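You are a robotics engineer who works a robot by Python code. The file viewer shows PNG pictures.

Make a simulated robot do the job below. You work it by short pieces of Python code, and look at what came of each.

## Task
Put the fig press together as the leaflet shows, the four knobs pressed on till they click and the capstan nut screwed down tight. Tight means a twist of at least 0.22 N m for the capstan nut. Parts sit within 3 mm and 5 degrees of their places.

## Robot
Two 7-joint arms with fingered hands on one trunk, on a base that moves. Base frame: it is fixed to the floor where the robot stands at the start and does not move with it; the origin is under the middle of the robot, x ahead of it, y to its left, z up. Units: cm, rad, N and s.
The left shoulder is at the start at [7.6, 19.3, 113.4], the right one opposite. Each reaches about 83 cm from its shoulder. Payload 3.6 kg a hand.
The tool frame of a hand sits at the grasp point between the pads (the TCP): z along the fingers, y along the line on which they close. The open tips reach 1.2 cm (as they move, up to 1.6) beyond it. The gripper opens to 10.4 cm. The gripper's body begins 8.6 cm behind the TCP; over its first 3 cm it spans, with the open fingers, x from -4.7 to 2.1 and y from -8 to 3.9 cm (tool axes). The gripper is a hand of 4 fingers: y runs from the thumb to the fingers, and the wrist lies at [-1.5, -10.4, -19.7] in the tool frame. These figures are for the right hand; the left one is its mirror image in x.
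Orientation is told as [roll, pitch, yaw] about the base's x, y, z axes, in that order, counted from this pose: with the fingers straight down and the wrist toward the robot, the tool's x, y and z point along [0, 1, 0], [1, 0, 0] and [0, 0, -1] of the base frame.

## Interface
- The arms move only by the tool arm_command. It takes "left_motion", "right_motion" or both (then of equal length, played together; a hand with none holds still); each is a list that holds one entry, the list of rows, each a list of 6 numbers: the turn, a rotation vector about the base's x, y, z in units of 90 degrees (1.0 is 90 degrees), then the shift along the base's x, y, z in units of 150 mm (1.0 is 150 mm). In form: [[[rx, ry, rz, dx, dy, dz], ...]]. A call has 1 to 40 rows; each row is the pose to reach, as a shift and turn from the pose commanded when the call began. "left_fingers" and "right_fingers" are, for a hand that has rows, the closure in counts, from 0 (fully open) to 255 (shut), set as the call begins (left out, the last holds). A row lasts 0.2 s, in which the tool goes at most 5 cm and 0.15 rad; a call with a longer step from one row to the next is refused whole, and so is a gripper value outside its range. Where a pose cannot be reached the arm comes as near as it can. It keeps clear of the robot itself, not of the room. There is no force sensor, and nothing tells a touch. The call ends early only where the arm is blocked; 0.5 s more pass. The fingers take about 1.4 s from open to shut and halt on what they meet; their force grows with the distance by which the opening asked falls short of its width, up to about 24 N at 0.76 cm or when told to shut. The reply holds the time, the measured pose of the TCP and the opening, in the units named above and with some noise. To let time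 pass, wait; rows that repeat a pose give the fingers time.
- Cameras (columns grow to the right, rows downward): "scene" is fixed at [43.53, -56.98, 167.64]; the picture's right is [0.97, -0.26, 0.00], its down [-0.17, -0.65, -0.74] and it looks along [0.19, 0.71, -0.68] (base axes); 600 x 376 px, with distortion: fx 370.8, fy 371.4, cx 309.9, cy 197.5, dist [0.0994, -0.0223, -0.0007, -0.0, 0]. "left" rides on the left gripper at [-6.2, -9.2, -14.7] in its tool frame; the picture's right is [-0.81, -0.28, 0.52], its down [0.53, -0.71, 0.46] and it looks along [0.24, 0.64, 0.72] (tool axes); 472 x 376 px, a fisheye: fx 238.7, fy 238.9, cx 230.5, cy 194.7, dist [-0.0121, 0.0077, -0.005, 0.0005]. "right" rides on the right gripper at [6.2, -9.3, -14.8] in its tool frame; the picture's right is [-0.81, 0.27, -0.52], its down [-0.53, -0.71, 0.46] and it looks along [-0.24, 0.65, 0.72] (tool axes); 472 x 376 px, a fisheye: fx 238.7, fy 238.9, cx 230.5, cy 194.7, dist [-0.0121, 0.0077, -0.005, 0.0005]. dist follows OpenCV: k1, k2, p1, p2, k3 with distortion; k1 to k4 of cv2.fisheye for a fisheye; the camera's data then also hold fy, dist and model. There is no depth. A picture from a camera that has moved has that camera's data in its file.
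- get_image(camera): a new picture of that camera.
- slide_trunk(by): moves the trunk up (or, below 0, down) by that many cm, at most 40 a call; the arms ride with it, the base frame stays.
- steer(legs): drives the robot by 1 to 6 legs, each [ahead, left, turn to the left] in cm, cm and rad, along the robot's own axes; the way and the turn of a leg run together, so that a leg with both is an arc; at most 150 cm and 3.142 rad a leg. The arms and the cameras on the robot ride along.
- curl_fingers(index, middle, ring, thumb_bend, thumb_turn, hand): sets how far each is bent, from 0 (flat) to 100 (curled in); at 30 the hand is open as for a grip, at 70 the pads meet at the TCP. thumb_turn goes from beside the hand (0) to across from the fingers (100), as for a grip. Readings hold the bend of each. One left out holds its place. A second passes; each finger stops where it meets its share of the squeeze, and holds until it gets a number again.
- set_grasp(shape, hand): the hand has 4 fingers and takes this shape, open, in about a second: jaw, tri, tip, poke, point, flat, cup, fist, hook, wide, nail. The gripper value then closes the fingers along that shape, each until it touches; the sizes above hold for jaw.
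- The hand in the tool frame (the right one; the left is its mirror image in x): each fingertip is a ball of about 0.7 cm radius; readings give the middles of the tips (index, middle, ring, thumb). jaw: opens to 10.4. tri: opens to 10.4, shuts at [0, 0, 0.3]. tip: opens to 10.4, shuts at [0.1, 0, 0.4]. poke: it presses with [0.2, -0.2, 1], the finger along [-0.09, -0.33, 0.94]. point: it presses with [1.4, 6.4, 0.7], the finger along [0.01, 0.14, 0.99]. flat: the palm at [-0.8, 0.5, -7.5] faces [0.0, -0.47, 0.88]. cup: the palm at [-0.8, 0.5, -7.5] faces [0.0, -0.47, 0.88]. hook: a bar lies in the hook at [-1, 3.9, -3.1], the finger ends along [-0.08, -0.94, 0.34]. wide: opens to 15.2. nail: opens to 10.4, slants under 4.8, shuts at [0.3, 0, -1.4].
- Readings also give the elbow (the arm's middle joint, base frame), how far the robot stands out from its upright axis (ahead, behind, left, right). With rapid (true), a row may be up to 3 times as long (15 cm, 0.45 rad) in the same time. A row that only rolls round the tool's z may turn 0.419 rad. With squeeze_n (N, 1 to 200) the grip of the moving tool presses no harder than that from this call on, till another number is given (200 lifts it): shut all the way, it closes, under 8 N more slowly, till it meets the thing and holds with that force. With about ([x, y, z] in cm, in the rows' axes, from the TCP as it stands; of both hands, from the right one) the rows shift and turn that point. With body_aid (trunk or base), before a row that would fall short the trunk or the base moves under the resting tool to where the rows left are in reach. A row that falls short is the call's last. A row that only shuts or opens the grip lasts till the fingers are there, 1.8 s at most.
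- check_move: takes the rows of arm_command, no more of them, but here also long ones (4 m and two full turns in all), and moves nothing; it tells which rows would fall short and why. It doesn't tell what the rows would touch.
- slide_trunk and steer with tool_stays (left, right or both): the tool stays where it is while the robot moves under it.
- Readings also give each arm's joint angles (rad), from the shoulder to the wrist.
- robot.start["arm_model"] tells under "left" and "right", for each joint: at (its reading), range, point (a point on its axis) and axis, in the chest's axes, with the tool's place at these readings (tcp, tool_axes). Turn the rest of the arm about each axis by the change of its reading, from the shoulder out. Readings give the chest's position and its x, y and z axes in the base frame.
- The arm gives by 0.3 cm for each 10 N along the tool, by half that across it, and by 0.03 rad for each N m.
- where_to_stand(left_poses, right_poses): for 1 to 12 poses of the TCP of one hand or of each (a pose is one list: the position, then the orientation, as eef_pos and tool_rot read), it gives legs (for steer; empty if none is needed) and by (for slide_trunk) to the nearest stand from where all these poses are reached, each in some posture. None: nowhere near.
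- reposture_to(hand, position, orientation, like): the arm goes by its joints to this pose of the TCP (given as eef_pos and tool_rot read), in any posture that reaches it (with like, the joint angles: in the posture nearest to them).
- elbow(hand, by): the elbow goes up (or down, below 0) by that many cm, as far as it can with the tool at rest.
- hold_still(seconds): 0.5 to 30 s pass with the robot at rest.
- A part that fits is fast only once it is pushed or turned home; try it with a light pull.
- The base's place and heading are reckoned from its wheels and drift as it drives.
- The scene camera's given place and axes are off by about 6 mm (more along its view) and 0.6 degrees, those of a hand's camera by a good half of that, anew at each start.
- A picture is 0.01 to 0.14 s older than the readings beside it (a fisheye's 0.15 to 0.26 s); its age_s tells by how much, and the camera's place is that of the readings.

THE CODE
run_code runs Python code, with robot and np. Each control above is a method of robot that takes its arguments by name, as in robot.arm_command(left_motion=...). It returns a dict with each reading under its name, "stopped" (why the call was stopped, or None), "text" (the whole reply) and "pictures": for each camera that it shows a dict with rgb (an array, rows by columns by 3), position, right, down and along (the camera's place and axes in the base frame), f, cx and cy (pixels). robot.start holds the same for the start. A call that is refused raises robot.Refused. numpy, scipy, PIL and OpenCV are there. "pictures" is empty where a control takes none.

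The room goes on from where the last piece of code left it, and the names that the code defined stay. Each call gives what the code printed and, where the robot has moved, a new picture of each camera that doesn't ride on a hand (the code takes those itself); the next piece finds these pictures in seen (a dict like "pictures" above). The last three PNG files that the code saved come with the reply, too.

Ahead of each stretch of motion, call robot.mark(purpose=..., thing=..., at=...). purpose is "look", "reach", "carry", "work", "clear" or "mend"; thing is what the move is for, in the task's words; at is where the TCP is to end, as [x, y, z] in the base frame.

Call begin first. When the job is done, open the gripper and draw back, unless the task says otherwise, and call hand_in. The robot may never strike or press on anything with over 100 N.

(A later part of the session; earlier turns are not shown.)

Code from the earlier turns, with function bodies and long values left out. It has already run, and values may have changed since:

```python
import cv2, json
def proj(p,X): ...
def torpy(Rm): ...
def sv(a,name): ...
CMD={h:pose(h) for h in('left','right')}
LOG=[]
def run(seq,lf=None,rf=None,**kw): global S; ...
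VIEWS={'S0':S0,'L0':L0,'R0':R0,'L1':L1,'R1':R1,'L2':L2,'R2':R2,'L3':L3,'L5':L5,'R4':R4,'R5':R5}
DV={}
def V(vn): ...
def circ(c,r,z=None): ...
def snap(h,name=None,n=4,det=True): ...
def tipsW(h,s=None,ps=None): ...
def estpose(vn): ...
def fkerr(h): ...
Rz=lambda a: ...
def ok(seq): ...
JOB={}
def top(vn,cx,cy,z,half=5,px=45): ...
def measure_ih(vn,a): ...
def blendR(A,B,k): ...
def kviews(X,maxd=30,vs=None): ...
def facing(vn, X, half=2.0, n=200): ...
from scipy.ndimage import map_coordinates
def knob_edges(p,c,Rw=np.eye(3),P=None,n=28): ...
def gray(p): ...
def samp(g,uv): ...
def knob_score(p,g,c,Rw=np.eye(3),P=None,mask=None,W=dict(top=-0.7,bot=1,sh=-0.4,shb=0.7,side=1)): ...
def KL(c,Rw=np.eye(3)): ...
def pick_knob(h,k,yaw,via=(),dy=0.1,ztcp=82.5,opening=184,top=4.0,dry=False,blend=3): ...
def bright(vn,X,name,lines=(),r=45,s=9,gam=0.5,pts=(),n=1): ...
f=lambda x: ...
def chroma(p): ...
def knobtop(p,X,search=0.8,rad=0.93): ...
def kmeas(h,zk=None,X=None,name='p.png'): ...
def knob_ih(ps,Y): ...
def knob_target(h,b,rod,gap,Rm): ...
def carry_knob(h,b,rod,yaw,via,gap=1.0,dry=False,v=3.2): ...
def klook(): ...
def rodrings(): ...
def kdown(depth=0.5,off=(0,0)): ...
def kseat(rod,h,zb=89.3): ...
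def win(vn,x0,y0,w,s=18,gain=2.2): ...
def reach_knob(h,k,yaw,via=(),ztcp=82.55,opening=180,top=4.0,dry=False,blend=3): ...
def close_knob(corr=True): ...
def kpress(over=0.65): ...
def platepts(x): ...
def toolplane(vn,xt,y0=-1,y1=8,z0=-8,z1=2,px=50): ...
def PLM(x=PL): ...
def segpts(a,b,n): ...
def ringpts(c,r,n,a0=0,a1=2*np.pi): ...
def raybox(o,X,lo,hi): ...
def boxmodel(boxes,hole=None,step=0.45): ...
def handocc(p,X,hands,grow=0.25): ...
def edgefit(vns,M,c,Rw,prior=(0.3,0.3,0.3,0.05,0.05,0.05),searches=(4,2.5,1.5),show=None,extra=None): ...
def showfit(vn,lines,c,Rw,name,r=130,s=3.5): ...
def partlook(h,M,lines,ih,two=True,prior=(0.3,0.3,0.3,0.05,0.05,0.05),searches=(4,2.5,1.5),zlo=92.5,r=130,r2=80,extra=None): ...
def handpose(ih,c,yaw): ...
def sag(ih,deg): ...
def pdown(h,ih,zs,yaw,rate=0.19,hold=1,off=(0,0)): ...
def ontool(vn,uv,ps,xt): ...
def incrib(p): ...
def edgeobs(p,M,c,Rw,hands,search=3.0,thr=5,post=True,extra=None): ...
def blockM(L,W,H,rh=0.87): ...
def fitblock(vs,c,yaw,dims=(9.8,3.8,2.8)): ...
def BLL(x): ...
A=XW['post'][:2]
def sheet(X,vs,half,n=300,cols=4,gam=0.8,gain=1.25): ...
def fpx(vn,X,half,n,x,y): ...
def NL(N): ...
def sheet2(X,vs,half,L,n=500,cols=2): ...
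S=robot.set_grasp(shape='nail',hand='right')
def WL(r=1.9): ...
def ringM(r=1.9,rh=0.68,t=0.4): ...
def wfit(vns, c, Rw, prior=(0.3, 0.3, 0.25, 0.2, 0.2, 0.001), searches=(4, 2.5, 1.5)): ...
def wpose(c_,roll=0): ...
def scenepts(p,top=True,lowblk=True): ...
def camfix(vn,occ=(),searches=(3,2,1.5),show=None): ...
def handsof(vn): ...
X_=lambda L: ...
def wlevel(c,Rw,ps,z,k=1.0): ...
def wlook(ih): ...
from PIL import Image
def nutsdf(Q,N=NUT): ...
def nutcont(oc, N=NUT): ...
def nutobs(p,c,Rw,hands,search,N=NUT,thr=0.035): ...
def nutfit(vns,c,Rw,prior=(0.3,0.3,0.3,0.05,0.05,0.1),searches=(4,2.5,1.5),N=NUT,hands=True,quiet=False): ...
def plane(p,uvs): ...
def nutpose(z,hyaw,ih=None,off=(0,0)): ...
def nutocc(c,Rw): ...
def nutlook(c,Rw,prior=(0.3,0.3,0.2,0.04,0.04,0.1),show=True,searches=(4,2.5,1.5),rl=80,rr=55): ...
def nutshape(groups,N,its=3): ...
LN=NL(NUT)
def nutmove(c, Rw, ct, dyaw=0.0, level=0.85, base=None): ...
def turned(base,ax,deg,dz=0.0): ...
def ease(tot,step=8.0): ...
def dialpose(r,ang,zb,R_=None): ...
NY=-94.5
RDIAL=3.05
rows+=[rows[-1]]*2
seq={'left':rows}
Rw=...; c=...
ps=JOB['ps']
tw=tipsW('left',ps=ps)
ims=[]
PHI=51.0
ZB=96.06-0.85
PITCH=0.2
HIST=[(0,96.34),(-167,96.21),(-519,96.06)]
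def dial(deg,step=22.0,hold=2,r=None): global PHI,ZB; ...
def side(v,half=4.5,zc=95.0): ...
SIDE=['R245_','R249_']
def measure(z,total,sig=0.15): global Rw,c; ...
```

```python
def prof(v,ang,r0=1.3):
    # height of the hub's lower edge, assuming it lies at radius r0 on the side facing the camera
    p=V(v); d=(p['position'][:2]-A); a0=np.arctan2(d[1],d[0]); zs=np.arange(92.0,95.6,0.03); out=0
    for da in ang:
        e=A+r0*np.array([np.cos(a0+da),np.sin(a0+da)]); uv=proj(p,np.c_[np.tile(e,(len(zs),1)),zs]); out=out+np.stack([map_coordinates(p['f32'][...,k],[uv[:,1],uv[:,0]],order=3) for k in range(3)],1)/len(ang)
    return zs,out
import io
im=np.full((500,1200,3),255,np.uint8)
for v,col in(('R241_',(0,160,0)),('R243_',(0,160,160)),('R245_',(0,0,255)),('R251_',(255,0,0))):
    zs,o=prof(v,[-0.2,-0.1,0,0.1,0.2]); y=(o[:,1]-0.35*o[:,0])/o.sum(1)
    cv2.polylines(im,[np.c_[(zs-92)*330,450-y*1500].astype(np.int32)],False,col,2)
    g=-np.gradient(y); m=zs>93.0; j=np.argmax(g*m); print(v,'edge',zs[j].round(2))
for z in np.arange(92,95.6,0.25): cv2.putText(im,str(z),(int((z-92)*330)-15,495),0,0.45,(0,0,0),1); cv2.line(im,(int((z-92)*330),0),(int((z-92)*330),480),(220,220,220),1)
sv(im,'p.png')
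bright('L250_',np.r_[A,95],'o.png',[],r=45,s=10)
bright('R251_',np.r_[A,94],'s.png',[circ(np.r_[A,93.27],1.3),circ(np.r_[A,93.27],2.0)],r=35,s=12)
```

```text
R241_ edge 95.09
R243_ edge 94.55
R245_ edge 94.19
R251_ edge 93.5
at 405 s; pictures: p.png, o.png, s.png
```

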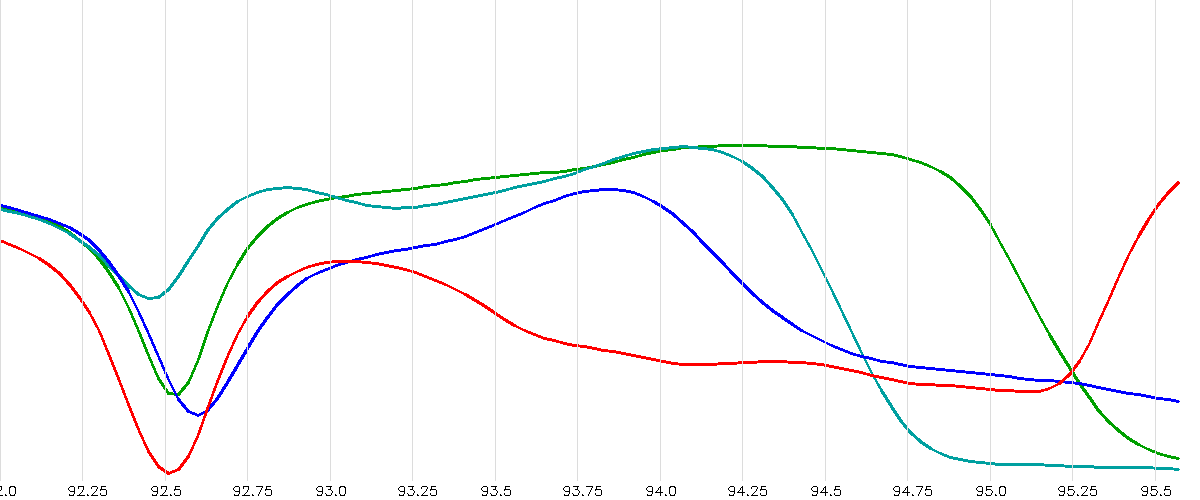

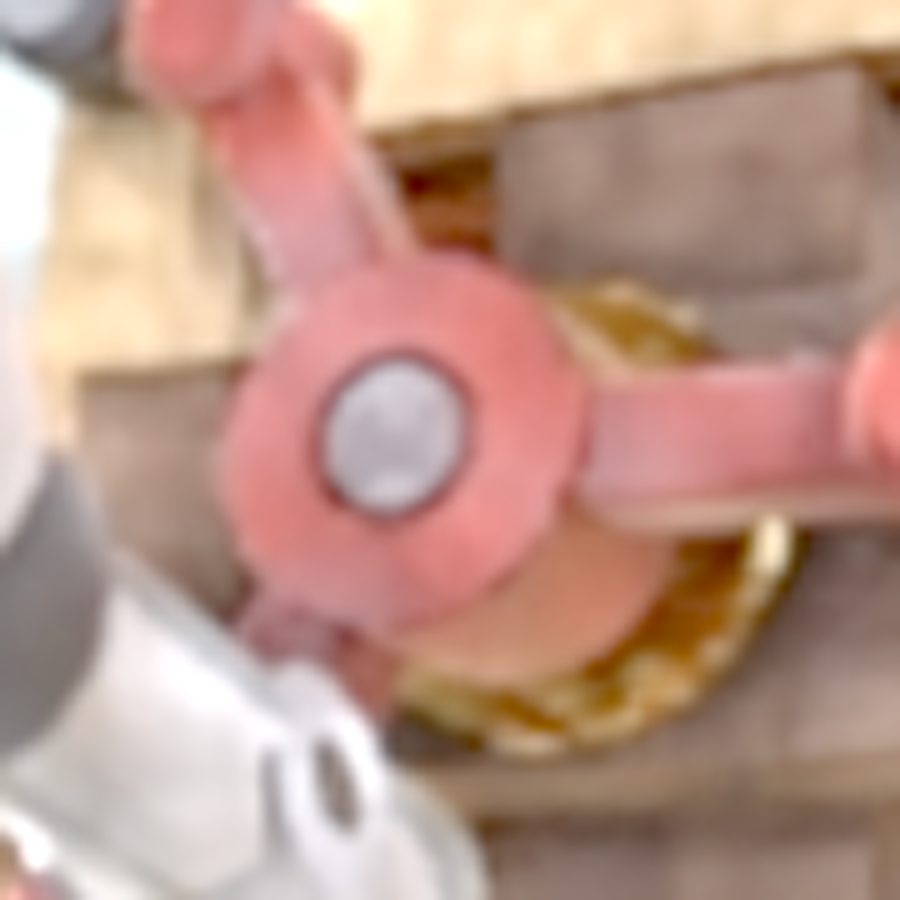

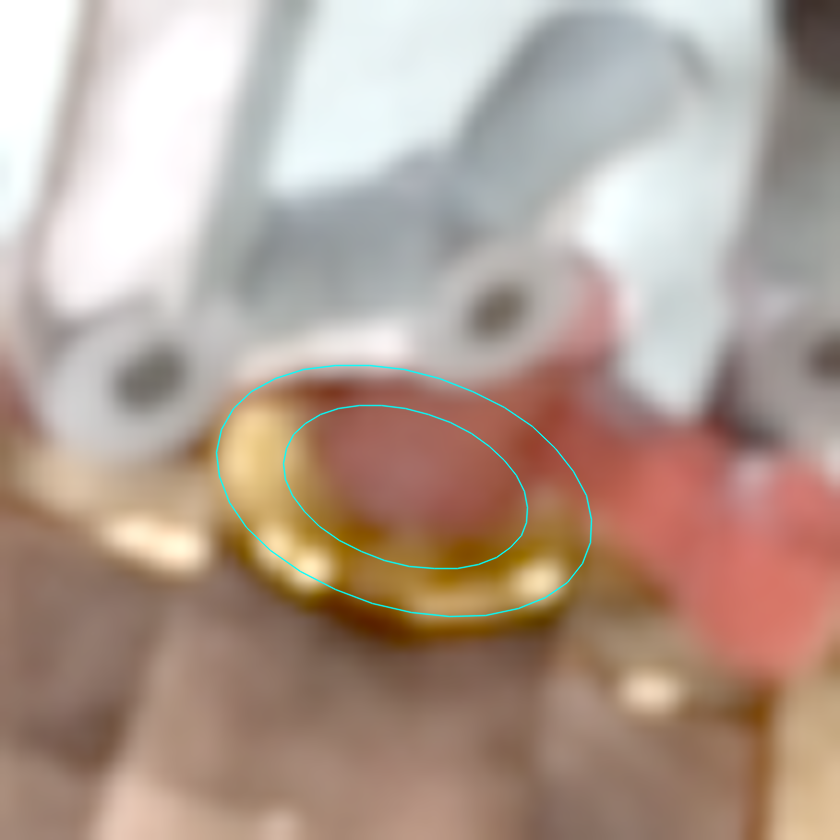

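```python
dial(-240)
measure(95.75,-945.8-240)
def edgez(v):
    zs,o=prof(v,[-0.3,-0.2,-0.1,0,0.1,0.2,0.3]); y=(o[:,1]-0.35*o[:,0])/o.sum(1); g=-np.gradient(y); return zs[np.argmax(g*(zs>93.0))].round(2)
print('edge',edgez(JOB['vns'][1]))
bright(JOB['vns'][1],np.r_[A,94],'s.png',[circ(np.r_[A,93.27],1.3),circ(np.r_[A,93.27],2.0),circ(np.r_[A,95.42],1.4)],r=35,s=12)
```

```text
left pos [48.94 25.96 95.2 ] rpy [   0.     0.1 -156. ] err [-0.09  0.04  0.14] [ 0.02 -0.05 -0.02] w 8.74 elbow [ 50.82  54.86 123.68] q [ 1.96  0.4  -1.89  1.75  2.22 -1.2  -1.6 ]
[[-0.86, 5.06, 0.43], [0.88, 5.09, 0.4], [2.46, -0.68, -5.52], [-0.16, -5.19, 0.37]] [36.0, 36.0, 95.0, 37.0, 97.0] [-0.07 -0.01  0.01]
L252_ camfix n 75 med 0.26 [-0.08 -0.12  0.01 -0.09  0.1  -0.04]
R253_ camfix n 124 med 0.21 [-0.07 -0.08  0.02 -0.02 -0.07  0.  ]
nutfit n {'R253_': 79} med 0.26 bleed -0.04 c [54.72 25.04 95.72] off [-0.02  0.  ] rpy [ -0.01   0.03 -32.13]
nutfit n {'L252_': 29, 'R253_': 81} med 0.25 bleed -0.09 c [54.74 25.02 95.75] off [-0.01 -0.03] rpy [ -0.03   0.04 -32.07]
HIST [(-167, 96.21), (-519, 96.06), (np.float64(-945.8), np.float64(95.95), np.float64(95.94), -373.0), (np.float64(-1185.3), np.float64(95.72), np.float64(95.75), -613.0)] thumb polar 3.28 110.1 cmd 107.0 z 94.83
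edge 93.41
at 408 s; pictures: scene, p.png, o.png, s.png
```

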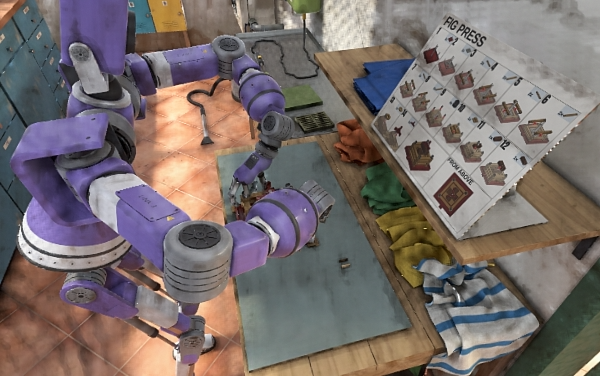

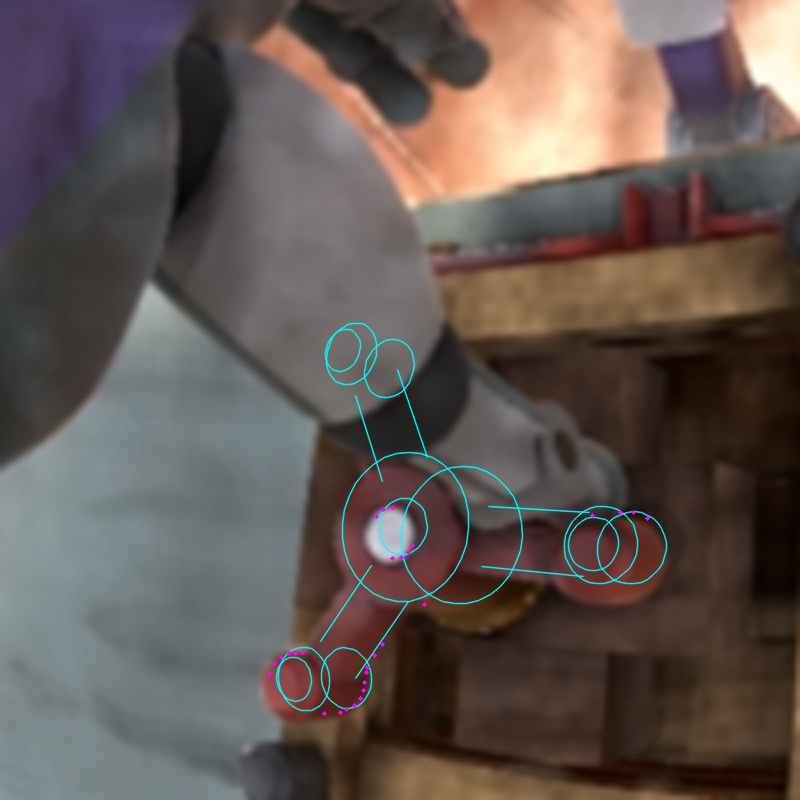

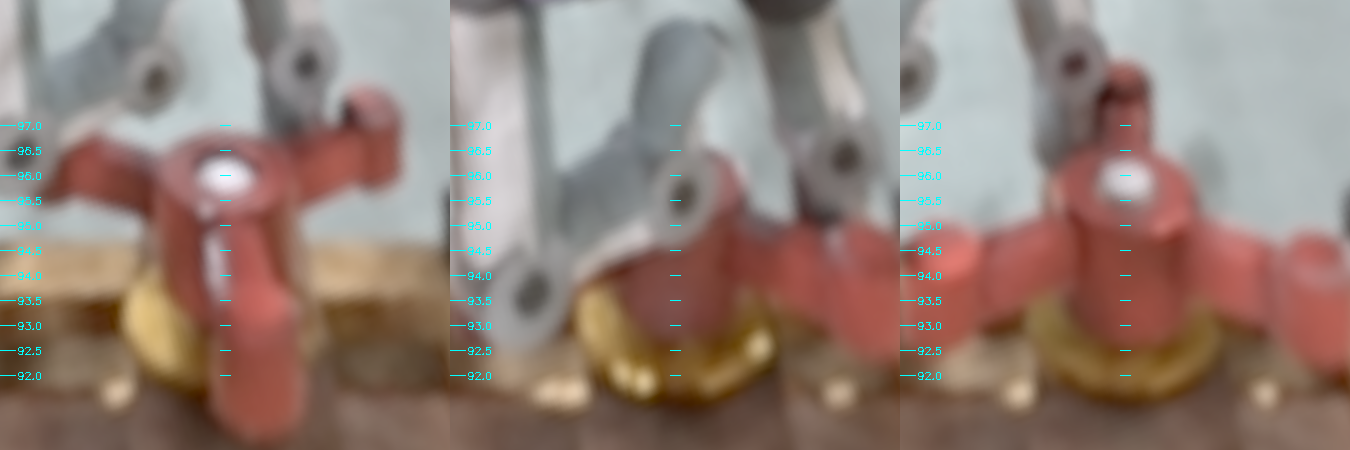

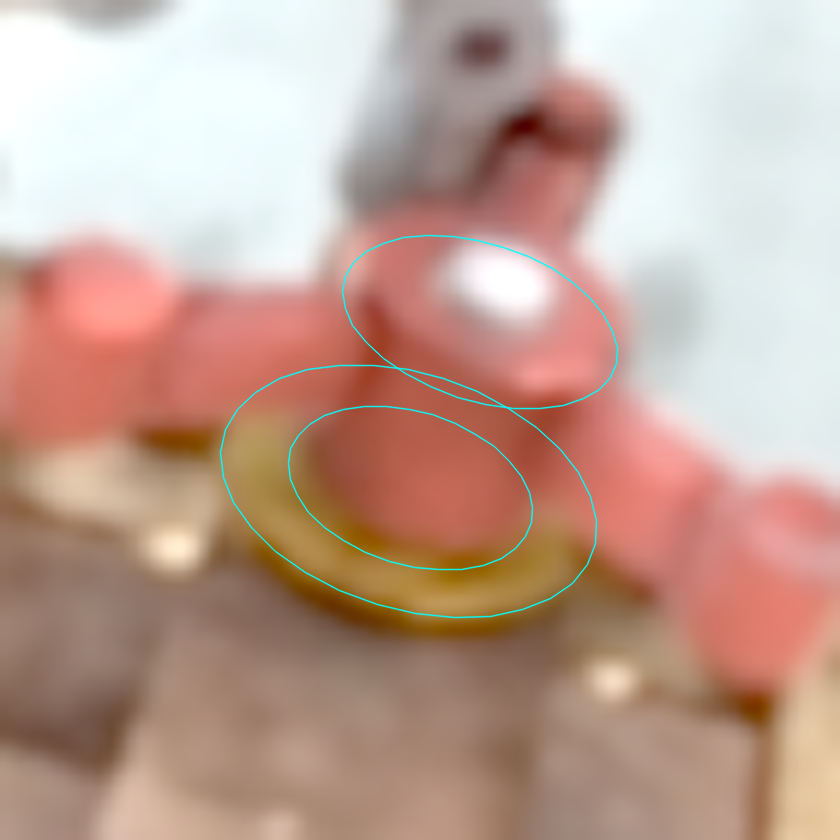

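```python
def coarse(vs,z,y0):
    best=[]; ths=np.arange(y0-60,y0+60,1.5)
    pts=np.array([(r,0,-0.5) for r in np.arange(1.9,3.4,0.25)]+[(3.97,0,zz) for zz in(0,-0.3,-0.6,-0.9)])
    sc_=np.zeros(len(ths)); wt=np.zeros(len(ths))
    for v in vs:
        p=V(v); f=p['f32']; red=(f[...,0]-f[...,1])/(f.sum(2)+40); H=handsof(v)
        for i,t in enumerate(ths):
            X=np.vstack([pts@Rz(np.radians(t+120*k)).T for k in range(3)])+np.r_[A,z]; m=~handocc(p,X,H); uv=proj(p,X[m]) if m.any() else np.zeros((0,2))
            sc_[i]+=np.clip(map_coordinates(red,[uv[:,1],uv[:,0]],order=1),0,0.2).sum(); wt[i]+=m.sum()
    s=np.convolve(sc_/np.maximum(wt,1),np.ones(5)/5,'same'); return ths[s.argmax()]
def measure(z,total,pics=True):
    global c,Rw
    vs=[snap('left',n=8),snap('right',n=8)]; c=np.array([*A,z]); Rw=Rz(np.radians(73.2+total))
    for v in vs: DV[v]=np.zeros(6)
    import contextlib,io
    with contextlib.redirect_stdout(io.StringIO()):
        y=coarse(vs,z,73.2+total); Rw=Rz(np.radians(y))
        for v in vs: camfix(v,occ=[nutocc(c,Rw)])
    c,Rw=nutfit(vs,c,Rw,prior=(0.05,0.05,0.15,0.004,0.004,0.1),searches=(4,2.5,1.5),quiet=True)
    yw=np.degrees(np.arctan2(Rw[1,0],Rw[0,0]))-73.2; yw=total+((yw-total+60)%120-60); JOB.update(vns=vs,c=c,Rw=Rw)
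    ps=estpose(vs[0]); tw=tipsW('left',ps=ps); a=np.radians(PHI); tg=np.array([np.sin(a),-np.cos(a),0])
    e=np.array(S['left_eef_pos'])-CMD['left'][0]; dth=np.array(S['left_fingertips'][3])-[0,-5.2,0.33]
    lag=yw-(PHI-572.3); HIST.append((round(yw,1),round(c[2],2),PHI))
    print(f"PHI {PHI:.0f} nut {yw:.1f} ({-yw/360:.2f} turns; coarse {y-73.2:.0f}) lag {lag:.1f} z {c[2]:.2f} arm give {-e@tg:.2f} thumb give {-(ps[1]@dth)@tg:.2f} off {c[:2]-A}")
    if pics: SIDE.append(vs[1]); showfit(vs[0],LN,c,Rw,'p.png',r=100,s=4); sv(np.hstack([side(v) for v in SIDE[-3:]]),'o.png')
    return lag
ZB=94.85; PITCH=0.19
dial(-190); lag=measure(95.62,PHI-572.3)
```

```text
left pos [50.07 19.93 95.01] rpy [   0.1    0.1 -156.2] err [-0.23 -0.05  0.04] [-0.01 -0.13 -0.19] w 8.9 elbow [ 51.92  49.04 123.  ] q [ 1.94  0.21 -1.87  1.57  2.25 -1.21 -1.59]
[[-0.86, 5.06, 0.43], [0.88, 5.09, 0.4], [2.46, -0.68, -5.52], [0.13, -5.08, 0.34]] [36.0, 36.0, 95.0, 36.0, 99.0] [-0.06 -0.16  0.13]
PHI -803 nut -1381.3 (3.84 turns; coarse -1384) lag -6.0 z 95.68 arm give -0.23 thumb give -0.08 off [ 0.04 -0.01]
at 411 s; pictures: scene, p.png, o.png
```

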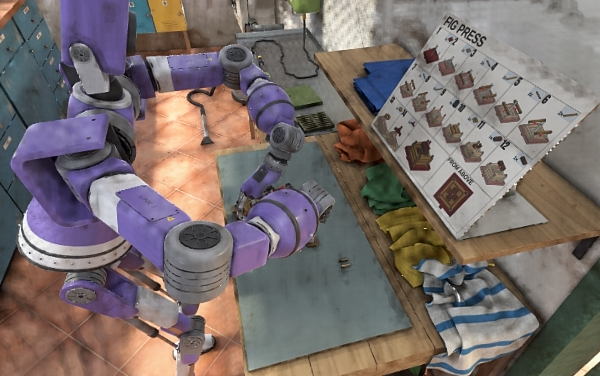

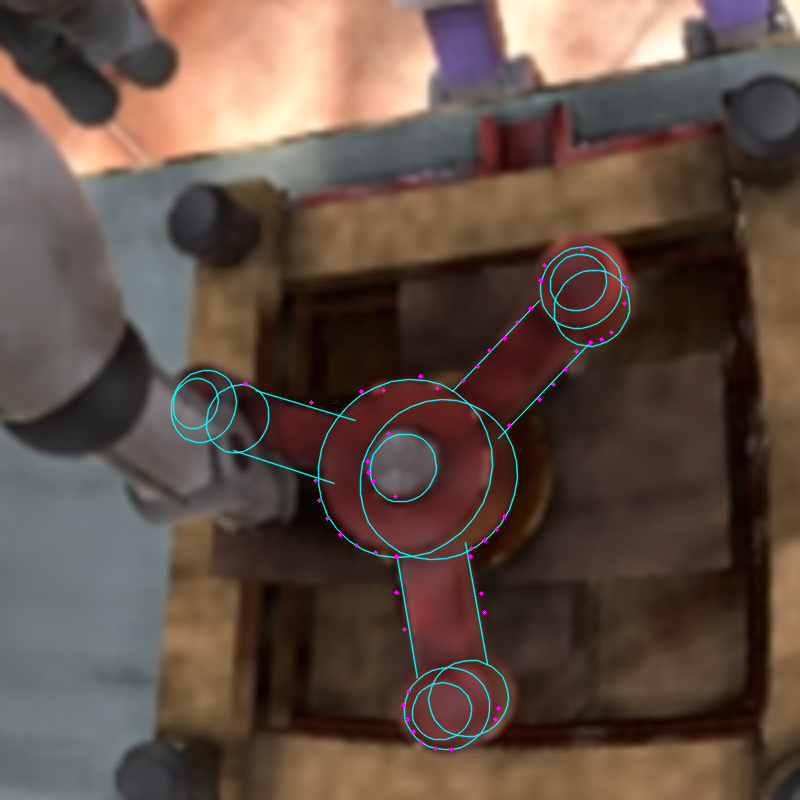

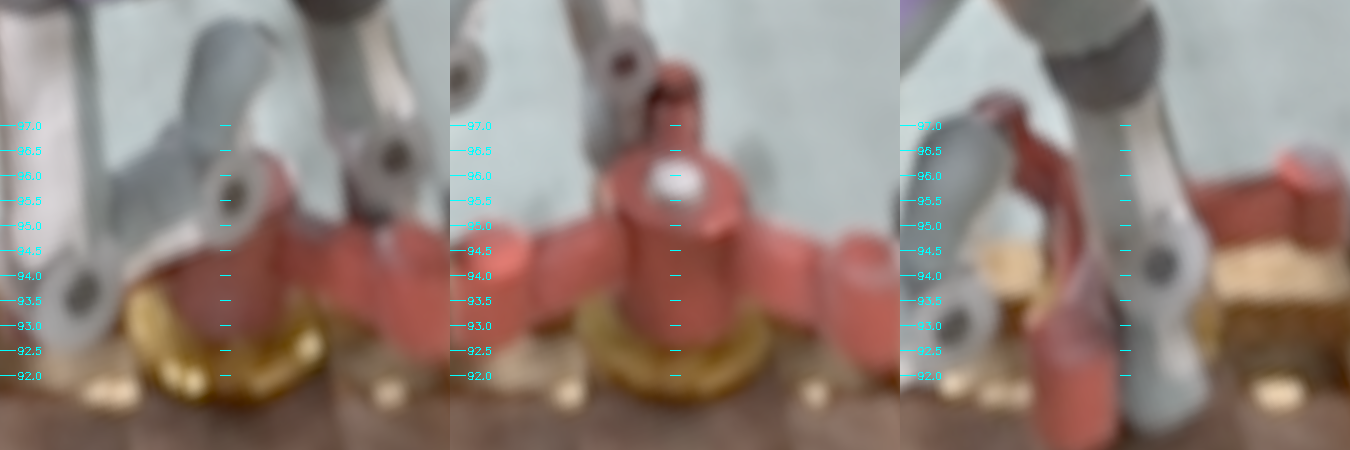

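```python
for i in range(6):
    dial(-36,step=18,hold=1); lag=measure(95.6,PHI-572.3)
    a=np.radians(PHI); give=-(np.array(S['left_eef_pos'])-CMD['left'][0])@np.array([np.sin(a),-np.cos(a),0])
    if lag>5 or give>0.25 or S['stopped']: break
```

```text
left pos [48.62 20.21 94.88] rpy [  -0.1    0.1 -156.3] err [ 0.17 -0.13 -0.07] [ 0.13 -0.01 -0.3 ] w 8.94 elbow [ 51.97  49.91 123.21] q [ 1.95  0.23 -1.87  1.66  2.23 -1.18 -1.54]
[[-0.86, 5.06, 0.43], [0.88, 5.09, 0.4], [2.46, -0.68, -5.52], [0.0, -5.24, 0.33]] [36.0, 36.0, 95.0, 35.0, 98.0] [-0.01 -0.16  0.1 ]
PHI -839 nut -1414.8 (3.93 turns; coarse -1416) lag -3.5 z 95.75 arm give 0.21 thumb give 0.02 off [ 0.04 -0.04]
left pos [47.09 21.78 95.06] rpy [   0.     0.1 -156.3] err [-0.07  0.06  0.13] [ 0.02 -0.05 -0.3 ] w 8.78 elbow [ 51.31  51.35 123.63] q [ 1.96  0.28 -1.89  1.74  2.22 -1.14 -1.52]
[[-0.86, 5.06, 0.43], [0.88, 5.09, 0.4], [2.46, -0.68, -5.52], [0.0, -5.24, 0.33]] [36.0, 36.0, 95.0, 37.0, 98.0] [ 0.08 -0.04  0.16]
PHI -875 nut -1449.7 (4.03 turns; coarse -1450) lag -2.4 z 95.68 arm give -0.09 thumb give 0.00 off [ 0.07 -0.06]
left pos [46.85 23.58 94.98] rpy [   0.     0.2 -156.2] err [-0.08 -0.01  0.07] [ 0.07 -0.16 -0.19] w 8.87 elbow [ 51.19  53.17 123.37] q [ 1.96  0.34 -1.9   1.79  2.2  -1.14 -1.53]
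[[-0.86, 5.06, 0.43], [0.88, 5.09, 0.4], [2.46, -0.68, -5.52], [-0.07, -5.13, 0.36]] [36.0, 36.0, 95.0, 36.0, 98.0] [ 0.16 -0.01  0.11]
PHI -911 nut -1486.5 (4.13 turns; coarse -1486) lag -3.2 z 95.69 arm give 0.02 thumb give -0.02 off [ 0.01 -0.  ]
left pos [47.74 25.29 94.9 ] rpy [   0.     0.2 -156.2] err [-0.1   0.05  0.01] [ 0.07 -0.16 -0.19] w 8.86 elbow [ 50.33  54.26 123.89] q [ 1.98  0.39 -1.91  1.79  2.23 -1.16 -1.57]
[[-0.86, 5.06, 0.43], [0.88, 5.09, 0.4], [2.46, -0.68, -5.52], [-0.1, -5.23, 0.25]] [36.0, 36.0, 95.0, 36.0, 98.0] [-0.1   0.12  0.09]
PHI -947 nut -1522.9 (4.23 turns; coarse -1527) lag -3.6 z 95.58 arm give 0.04 thumb give -0.06 off [-0.02 -0.04]
left pos [49.56 26.07 94.94] rpy [  -0.1    0.1 -156.1] err [0.01 0.04 0.07] [ 0.13 -0.01 -0.07] w 8.75 elbow [ 50.64  55.09 123.9 ] q [ 1.97  0.4  -1.9   1.74  2.23 -1.21 -1.62]
[[-0.86, 5.06, 0.43], [0.88, 5.09, 0.4], [2.46, -0.68, -5.52], [-0.1, -5.23, 0.25]] [36.0, 36.0, 95.0, 37.0, 98.0] [-0.19  0.12  0.04]
PHI -983 nut -1555.4 (4.32 turns; coarse -1558) lag -0.1 z 95.56 arm give -0.01 thumb give -0.00 off [ 0.02 -0.05]
left pos [51.41 25.81 94.91] rpy [  -0.1    0.1 -156. ] err [0.01 0.14 0.05] [ 0.13 -0.01 -0.02] w 8.89 elbow [ 50.92  53.75 123.47] q [ 1.96  0.37 -1.88  1.65  2.24 -1.25 -1.66]
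[[-0.86, 5.06, 0.43], [0.88, 5.09, 0.4], [2.46, -0.68, -5.52], [0.02, -5.26, 0.24]] [36.0, 36.0, 95.0, 36.0, 98.0] [-0.15  0.04  0.09]
PHI -1019 nut -1593.3 (4.43 turns; coarse -1594) lag -2.0 z 95.55 arm give 0.06 thumb give -0.05 off [ 0.01 -0.02]
at 418 s; pictures: scene, p.png, o.png
```

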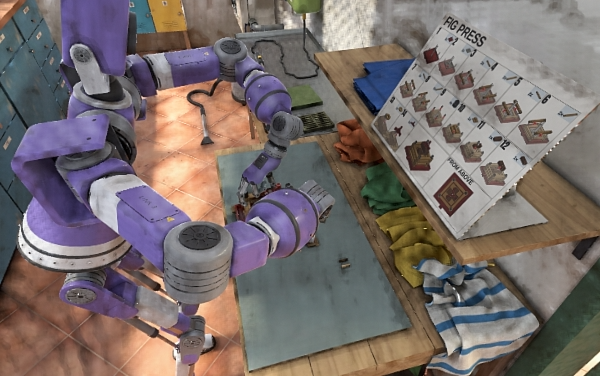

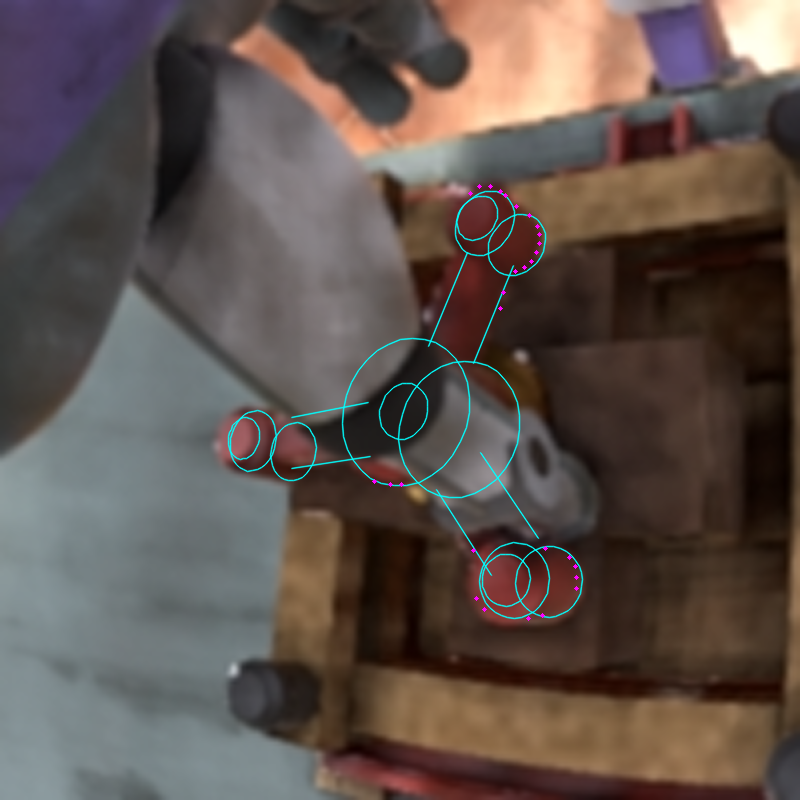

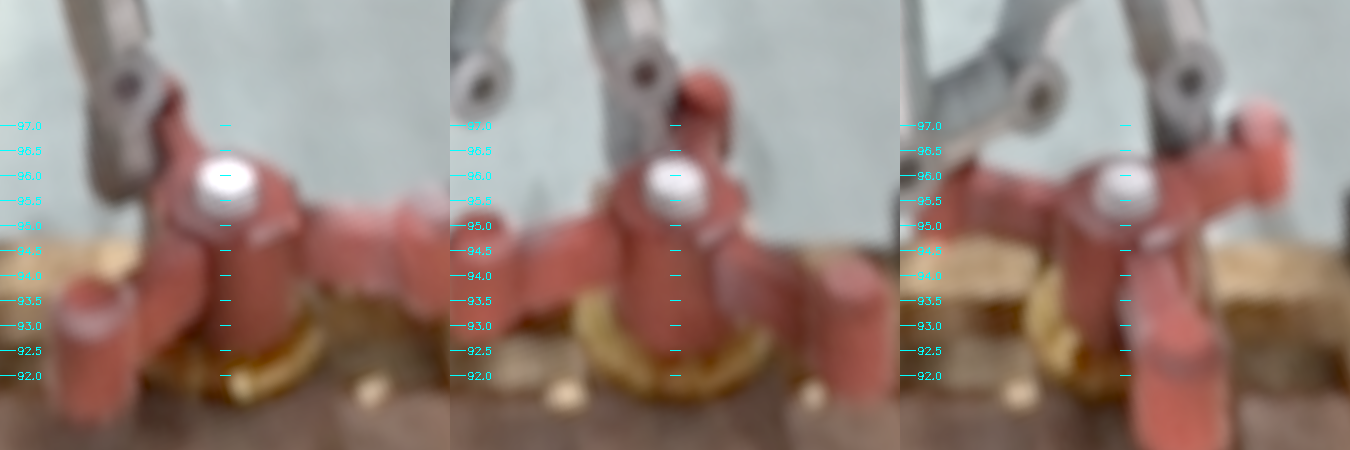

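```python
for i in range(7):
    dial(-36,step=18,hold=1); lag=measure(95.52,PHI-572.3)
    a=np.radians(PHI); give=-(np.array(S['left_eef_pos'])-CMD['left'][0])@np.array([np.sin(a),-np.cos(a),0])
    if lag>3.5 or give>0.27 or S['stopped']: break
```

```text
left pos [52.69 24.36 94.91] rpy [  -0.1    0.1 -156. ] err [0.   0.07 0.07] [ 0.08 -0.03 -0.02] w 8.67 elbow [ 51.06  52.19 123.48] q [ 1.95  0.31 -1.88  1.56  2.26 -1.27 -1.69]
[[-0.86, 5.06, 0.43], [0.88, 5.09, 0.4], [2.46, -0.68, -5.52], [0.02, -5.27, 0.36]] [36.0, 36.0, 95.0, 38.0, 98.0] [0.01 0.02 0.08]
PHI -1055 nut -1627.4 (4.52 turns; coarse -1626) lag -0.1 z 95.51 arm give 0.06 thumb give -0.02 off [0.03 0.01]
left pos [52.95 22.55 94.96] rpy [  -0.1    0.1 -156. ] err [0.03 0.13 0.14] [ 0.08 -0.03 -0.02] w 8.91 elbow [ 51.65  50.66 123.06] q [ 1.94  0.26 -1.87  1.51  2.26 -1.28 -1.67]
[[-0.86, 5.06, 0.43], [0.88, 5.09, 0.4], [2.46, -0.68, -5.52], [0.02, -5.27, 0.36]] [36.0, 36.0, 95.0, 36.0, 98.0] [-0.06  0.14  0.08]
PHI -1091 nut -1665.5 (4.63 turns; coarse -1669) lag -2.2 z 95.52 arm give 0.13 thumb give 0.02 off [ 0.04 -0.05]
left pos [52.08 20.81 94.8 ] rpy [  -0.1    0.1 -156.1] err [0.08 0.04 0.  ] [ 0.08 -0.03 -0.13] w 8.89 elbow [ 51.7   49.4  122.76] q [ 1.93  0.22 -1.86  1.51  2.25 -1.26 -1.64]
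[[-0.86, 5.06, 0.43], [0.88, 5.09, 0.4], [2.46, -0.68, -5.52], [0.12, -5.18, 0.35]] [36.0, 36.0, 95.0, 36.0, 99.0] [ 0.01 -0.04  0.09]
PHI -1127 nut -1705.1 (4.74 turns; coarse -1705) lag -5.8 z 95.60 arm give 0.08 thumb give -0.06 off [0.03 0.  ]
left pos [50.25 19.9  94.8 ] rpy [  -0.1    0.2 -156.2] err [-0.05 -0.08  0.02] [ 0.12 -0.13 -0.25] w 8.73 elbow [ 51.83  48.93 123.33] q [ 1.94  0.21 -1.87  1.56  2.26 -1.21 -1.6 ]
[[-0.86, 5.06, 0.43], [0.88, 5.09, 0.4], [2.46, -0.68, -5.52], [0.03, -5.1, 0.34]] [36.0, 36.0, 95.0, 37.0, 98.0] [ 0.15 -0.01  0.08]
PHI -1163 nut -1741.4 (4.84 turns; coarse -1746) lag -6.1 z 95.53 arm give -0.05 thumb give -0.09 off [ 0.04 -0.  ]
left pos [48.48 20.3  94.7 ] rpy [  -0.1    0.2 -156.3] err [ 0.03 -0.04 -0.06] [ 0.12 -0.13 -0.3 ] w 8.75 elbow [ 52.05  49.7  123.25] q [ 1.95  0.23 -1.88  1.65  2.23 -1.17 -1.55]
[[-0.86, 5.06, 0.43], [0.88, 5.09, 0.4], [2.46, -0.68, -5.52], [0.11, -5.2, 0.3]] [36.0, 36.0, 95.0, 37.0, 99.0] [ 0.13 -0.01 -0.02]
PHI -1199 nut -1773.2 (4.93 turns; coarse -1774) lag -1.9 z 95.43 arm give 0.05 thumb give 0.09 off [ 0.01 -0.02]
left pos [47.28 21.48 94.82] rpy [   0.2    0.2 -157.1] err [ 0.12 -0.24  0.08] [-0.14 -0.25 -1.11] w 8.83 elbow [ 51.32  50.86 123.48] q [ 1.96  0.27 -1.9   1.73  2.23 -1.14 -1.54]
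[[-0.86, 5.06, 0.43], [0.88, 5.09, 0.4], [2.46, -0.68, -5.52], [0.54, -5.37, 0.15]] [36.0, 36.0, 95.0, 36.0, 100.0] [ 0.04 -0.25  0.02]
PHI -1235 nut -1790.4 (4.97 turns; coarse -1792) lag 16.9 z 95.53 arm give 0.26 thumb give 0.55 off [ 0.01 -0.05]
at 426 s; pictures: scene, p.png, o.png
```

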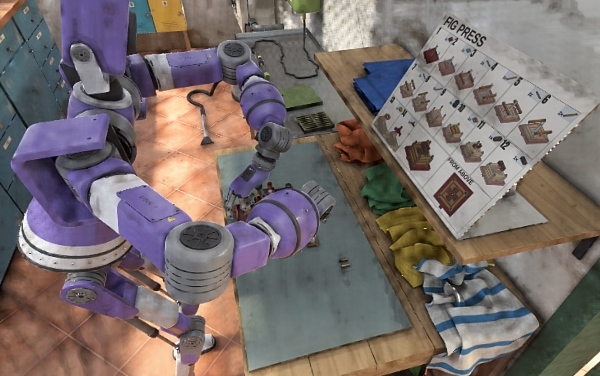

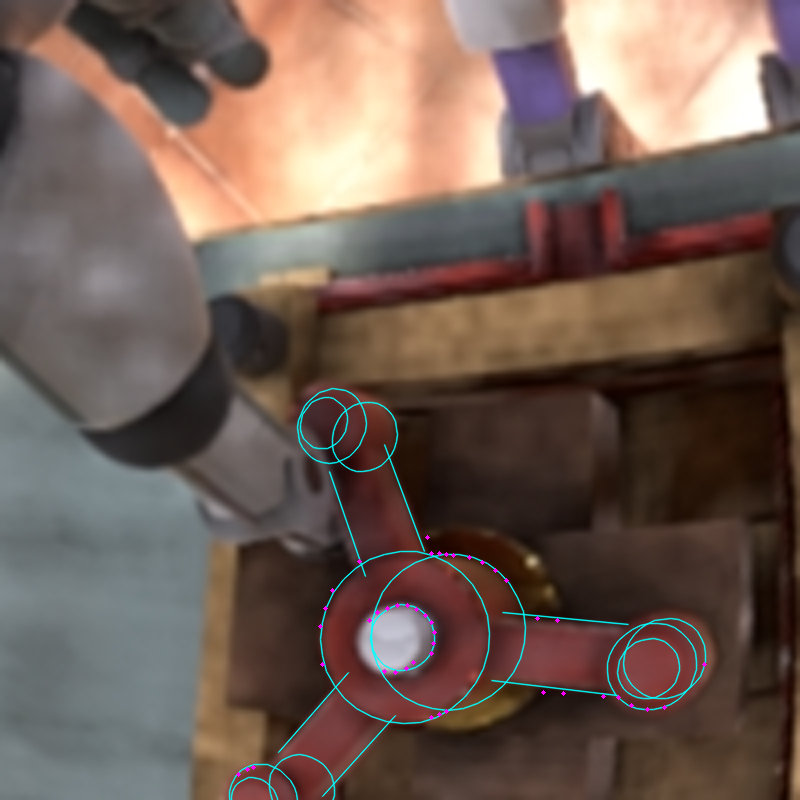

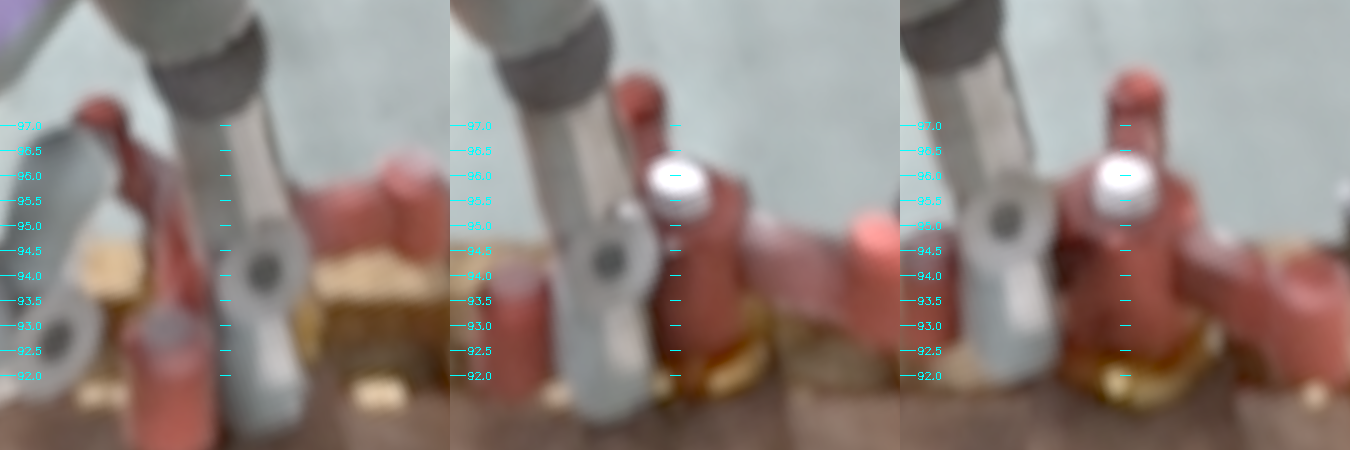

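```python
def meanpose(h,n=30):
    P=[];Rr=[];Tp=[];Q=[]
    for i in range(n):
        s=robot.get_image(camera=h); P.append(s[h+'_eef_pos']); Rr.append(s[h+'_tool_rot']); Tp.append(s[h+'_fingertips'][3]); Q.append(s[h+'_joint angles'])
    return np.mean(P,0),np.mean(Rr,0),np.mean(Tp,0),np.std(P,0),np.std(Rr,0)
try:
    m=meanpose('left'); print('err',m[0]-CMD['left'][0],np.degrees(m[1]-torpy(CMD['left'][1])),'thumb',m[2],'sd',m[3],m[4])
except Exception as e: print('ERR',e)
for cm,s_ in LOG[-14:]:
    print(np.array(s_['left_eef_pos'])-cm['left'][0],np.degrees(np.array(s_['left_tool_rot'])-torpy(cm['left'][1])).round(2),s_['left_fingertips'][3])
for v in SIDE[-8:]: print(v,DV[v]*[1,1,1,57.3,57.3,57.3],V(v)['position'])
a=VIEWS[SIDE[-1]]['f32']; b=VIEWS['R253_']['f32']
sv(cv2.resize(np.clip(np.abs(a/a.mean()-b/b.mean())*300,0,255).astype(np.uint8)[20:260,10:250],(960,960),interpolation=cv2.INTER_CUBIC),'p.png')
Image.fromarray(VIEWS[JOB['vns'][0]]['rgb']).resize((944,752),Image.LANCZOS).save('o.png')
```

```text
ERR 'left_eef_pos'
[-0.09  0.04  0.14] [ 0.    0.06 -0.02] [-0.16, -5.19, 0.37]
[-0.23 -0.05  0.04] [ 0.06  0.11 -0.19] [0.13, -5.08, 0.34]
[ 0.17 -0.13 -0.07] [-0.11  0.06 -0.3 ] [0.0, -5.24, 0.33]
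[-0.07  0.06  0.13] [ 0.    0.06 -0.3 ] [0.0, -5.24, 0.33]
[-0.08 -0.01  0.07] [ 0.    0.17 -0.19] [-0.07, -5.13, 0.36]
[-0.1   0.05  0.01] [ 0.    0.17 -0.19] [-0.1, -5.23, 0.25]
[0.01 0.04 0.07] [-0.11  0.06 -0.07] [-0.1, -5.23, 0.25]
[0.01 0.14 0.05] [-0.11  0.06 -0.02] [0.02, -5.26, 0.24]
[0.   0.07 0.07] [-0.06  0.06 -0.02] [0.02, -5.27, 0.36]
[0.03 0.13 0.14] [-0.06  0.06 -0.02] [0.02, -5.27, 0.36]
[0.08 0.04 0.  ] [-0.06  0.06 -0.13] [0.12, -5.18, 0.35]
[-0.05 -0.08  0.02] [-0.06  0.17 -0.25] [0.03, -5.1, 0.34]
[ 0.03 -0.04 -0.06] [-0.06  0.17 -0.3 ] [0.11, -5.2, 0.3]
[ 0.12 -0.24  0.08] [ 0.23  0.17 -1.11] [0.54, -5.37, 0.15]
R265_ [-0.07 -0.06  0.01 -0.02 -0.07  0.02] [ 53.3    1.03 110.83]
R267_ [-0.07 -0.08  0.02 -0.01 -0.04  0.  ] [ 53.3    1.02 110.84]
R269_ [-0.06 -0.09  0.04 -0.   -0.04  0.01] [ 53.32   1.02 110.86]
R271_ [-0.06 -0.07  0.03 -0.02 -0.05  0.03] [ 53.33   1.04 110.85]
R273_ [-0.07 -0.09  0.05 -0.   -0.08 -0.05] [ 53.32   1.   110.87]
R275_ [-0.06 -0.08  0.02 -0.01 -0.07 -0.07] [ 53.33   1.   110.84]
R277_ [-0.03 -0.1   0.04 -0.02 -0.04 -0.03] [ 53.37   0.98 110.85]
R279_ [ 0.01 -0.02  0.04  0.02 -0.13 -0.04] [ 53.35   0.83 110.85]
at 426 s; pictures: p.png, o.png
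```

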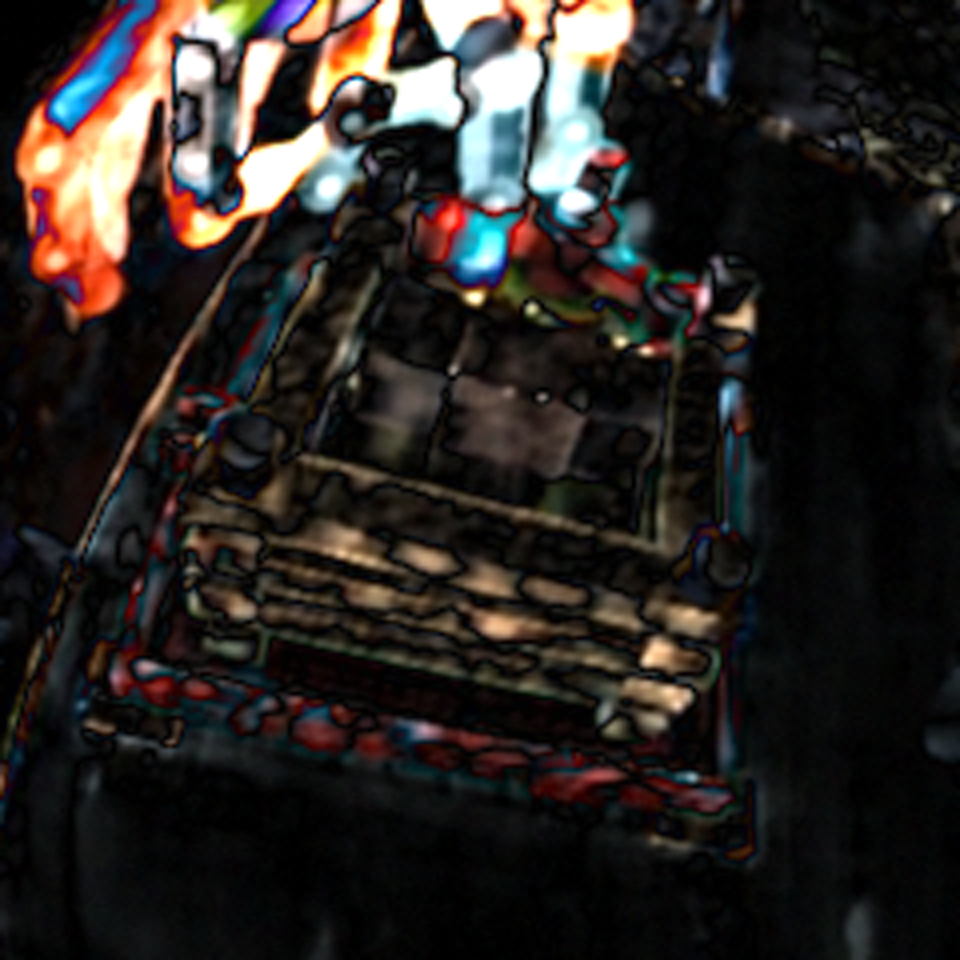

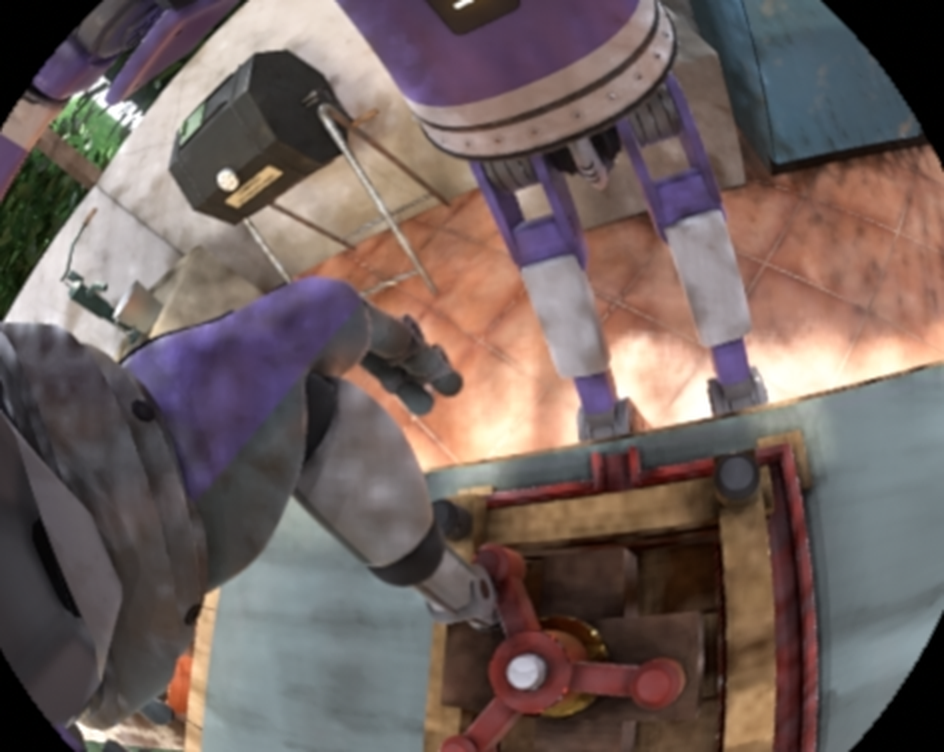

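```python
dial(-14,step=5,hold=2); lag=measure(95.45,-1796)
print(np.array(S['left_eef_pos'])-CMD['left'][0],np.degrees(np.array(S['left_tool_rot'])-torpy(CMD['left'][1])).round(2),'right',np.array(S['right_eef_pos'])-CMD['right'][0],np.degrees(np.array(S['right_tool_rot'])-torpy(CMD['right'][1])).round(2),S['chest axes'],S['chest position'])
v=SIDE[-1]; print(v,DV[v]*[1,1,1,57.3,57.3,57.3],V(v)['position'])
for cm,s_ in LOG[-4:]: print(s_['right_eef_pos'],s_['right_tool_rot'],s_['chest position'],s_['chest axes'][0],s_['robot x, y, heading'])
```

```text
left pos [47.3  21.85 94.9 ] rpy [   0.5    0.1 -157.8] err [ 0.37 -0.57  0.17] [-0.38 -0.29 -1.79] w 8.78 elbow [ 51.22  51.41 123.65] q [ 1.96  0.29 -1.9   1.74  2.22 -1.14 -1.55]
[[-0.86, 5.06, 0.43], [0.88, 5.09, 0.4], [2.46, -0.68, -5.52], [0.31, -5.02, 0.3]] [36.0, 36.0, 95.0, 37.0, 99.0] [ 0.46 -0.62  0.07]
PHI -1249 nut -1800.0 (5.00 turns; coarse -1799) lag 21.3 z 95.52 arm give 0.63 thumb give 0.34 off [ 0.05 -0.08]
[ 0.37 -0.57  0.17] [ 0.46  0.11 -1.79] right [ 0.06 -0.02  0.01] [ 0.17 -0.23 -0.23] [[0.9329, -0.0013, -0.3601], [0.0021, 1.0, 0.0017], [0.3601, -0.0024, 0.9329]] [19.05, 25.94, 124.64]
R281_ [ 0.03 -0.09 -0.02 -0.06 -0.11  0.02] [ 53.35   0.8  110.81]
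[62.95, 7.14, 95.85] [0.001, -0.002, 1.146] [18.84, 26.15, 124.58] [0.933, -0.0019, -0.3598] [15.37, 26.24, -0.005]
[62.96, 7.14, 95.84] [0.001, -0.002, 1.146] [18.85, 26.14, 124.58] [0.933, -0.0018, -0.3599] [15.37, 26.24, -0.005]
[63.01, 7.02, 95.89] [0.003, -0.002, 1.146] [18.76, 26.07, 124.65] [0.933, -0.0016, -0.3599] [15.37, 26.24, -0.005]
[63.06, 6.98, 96.01] [0.003, -0.004, 1.146] [19.05, 25.94, 124.64] [0.9329, -0.0013, -0.3601] [15.37, 26.24, -0.005]
at 428 s; pictures: scene, p.png, o.png
```

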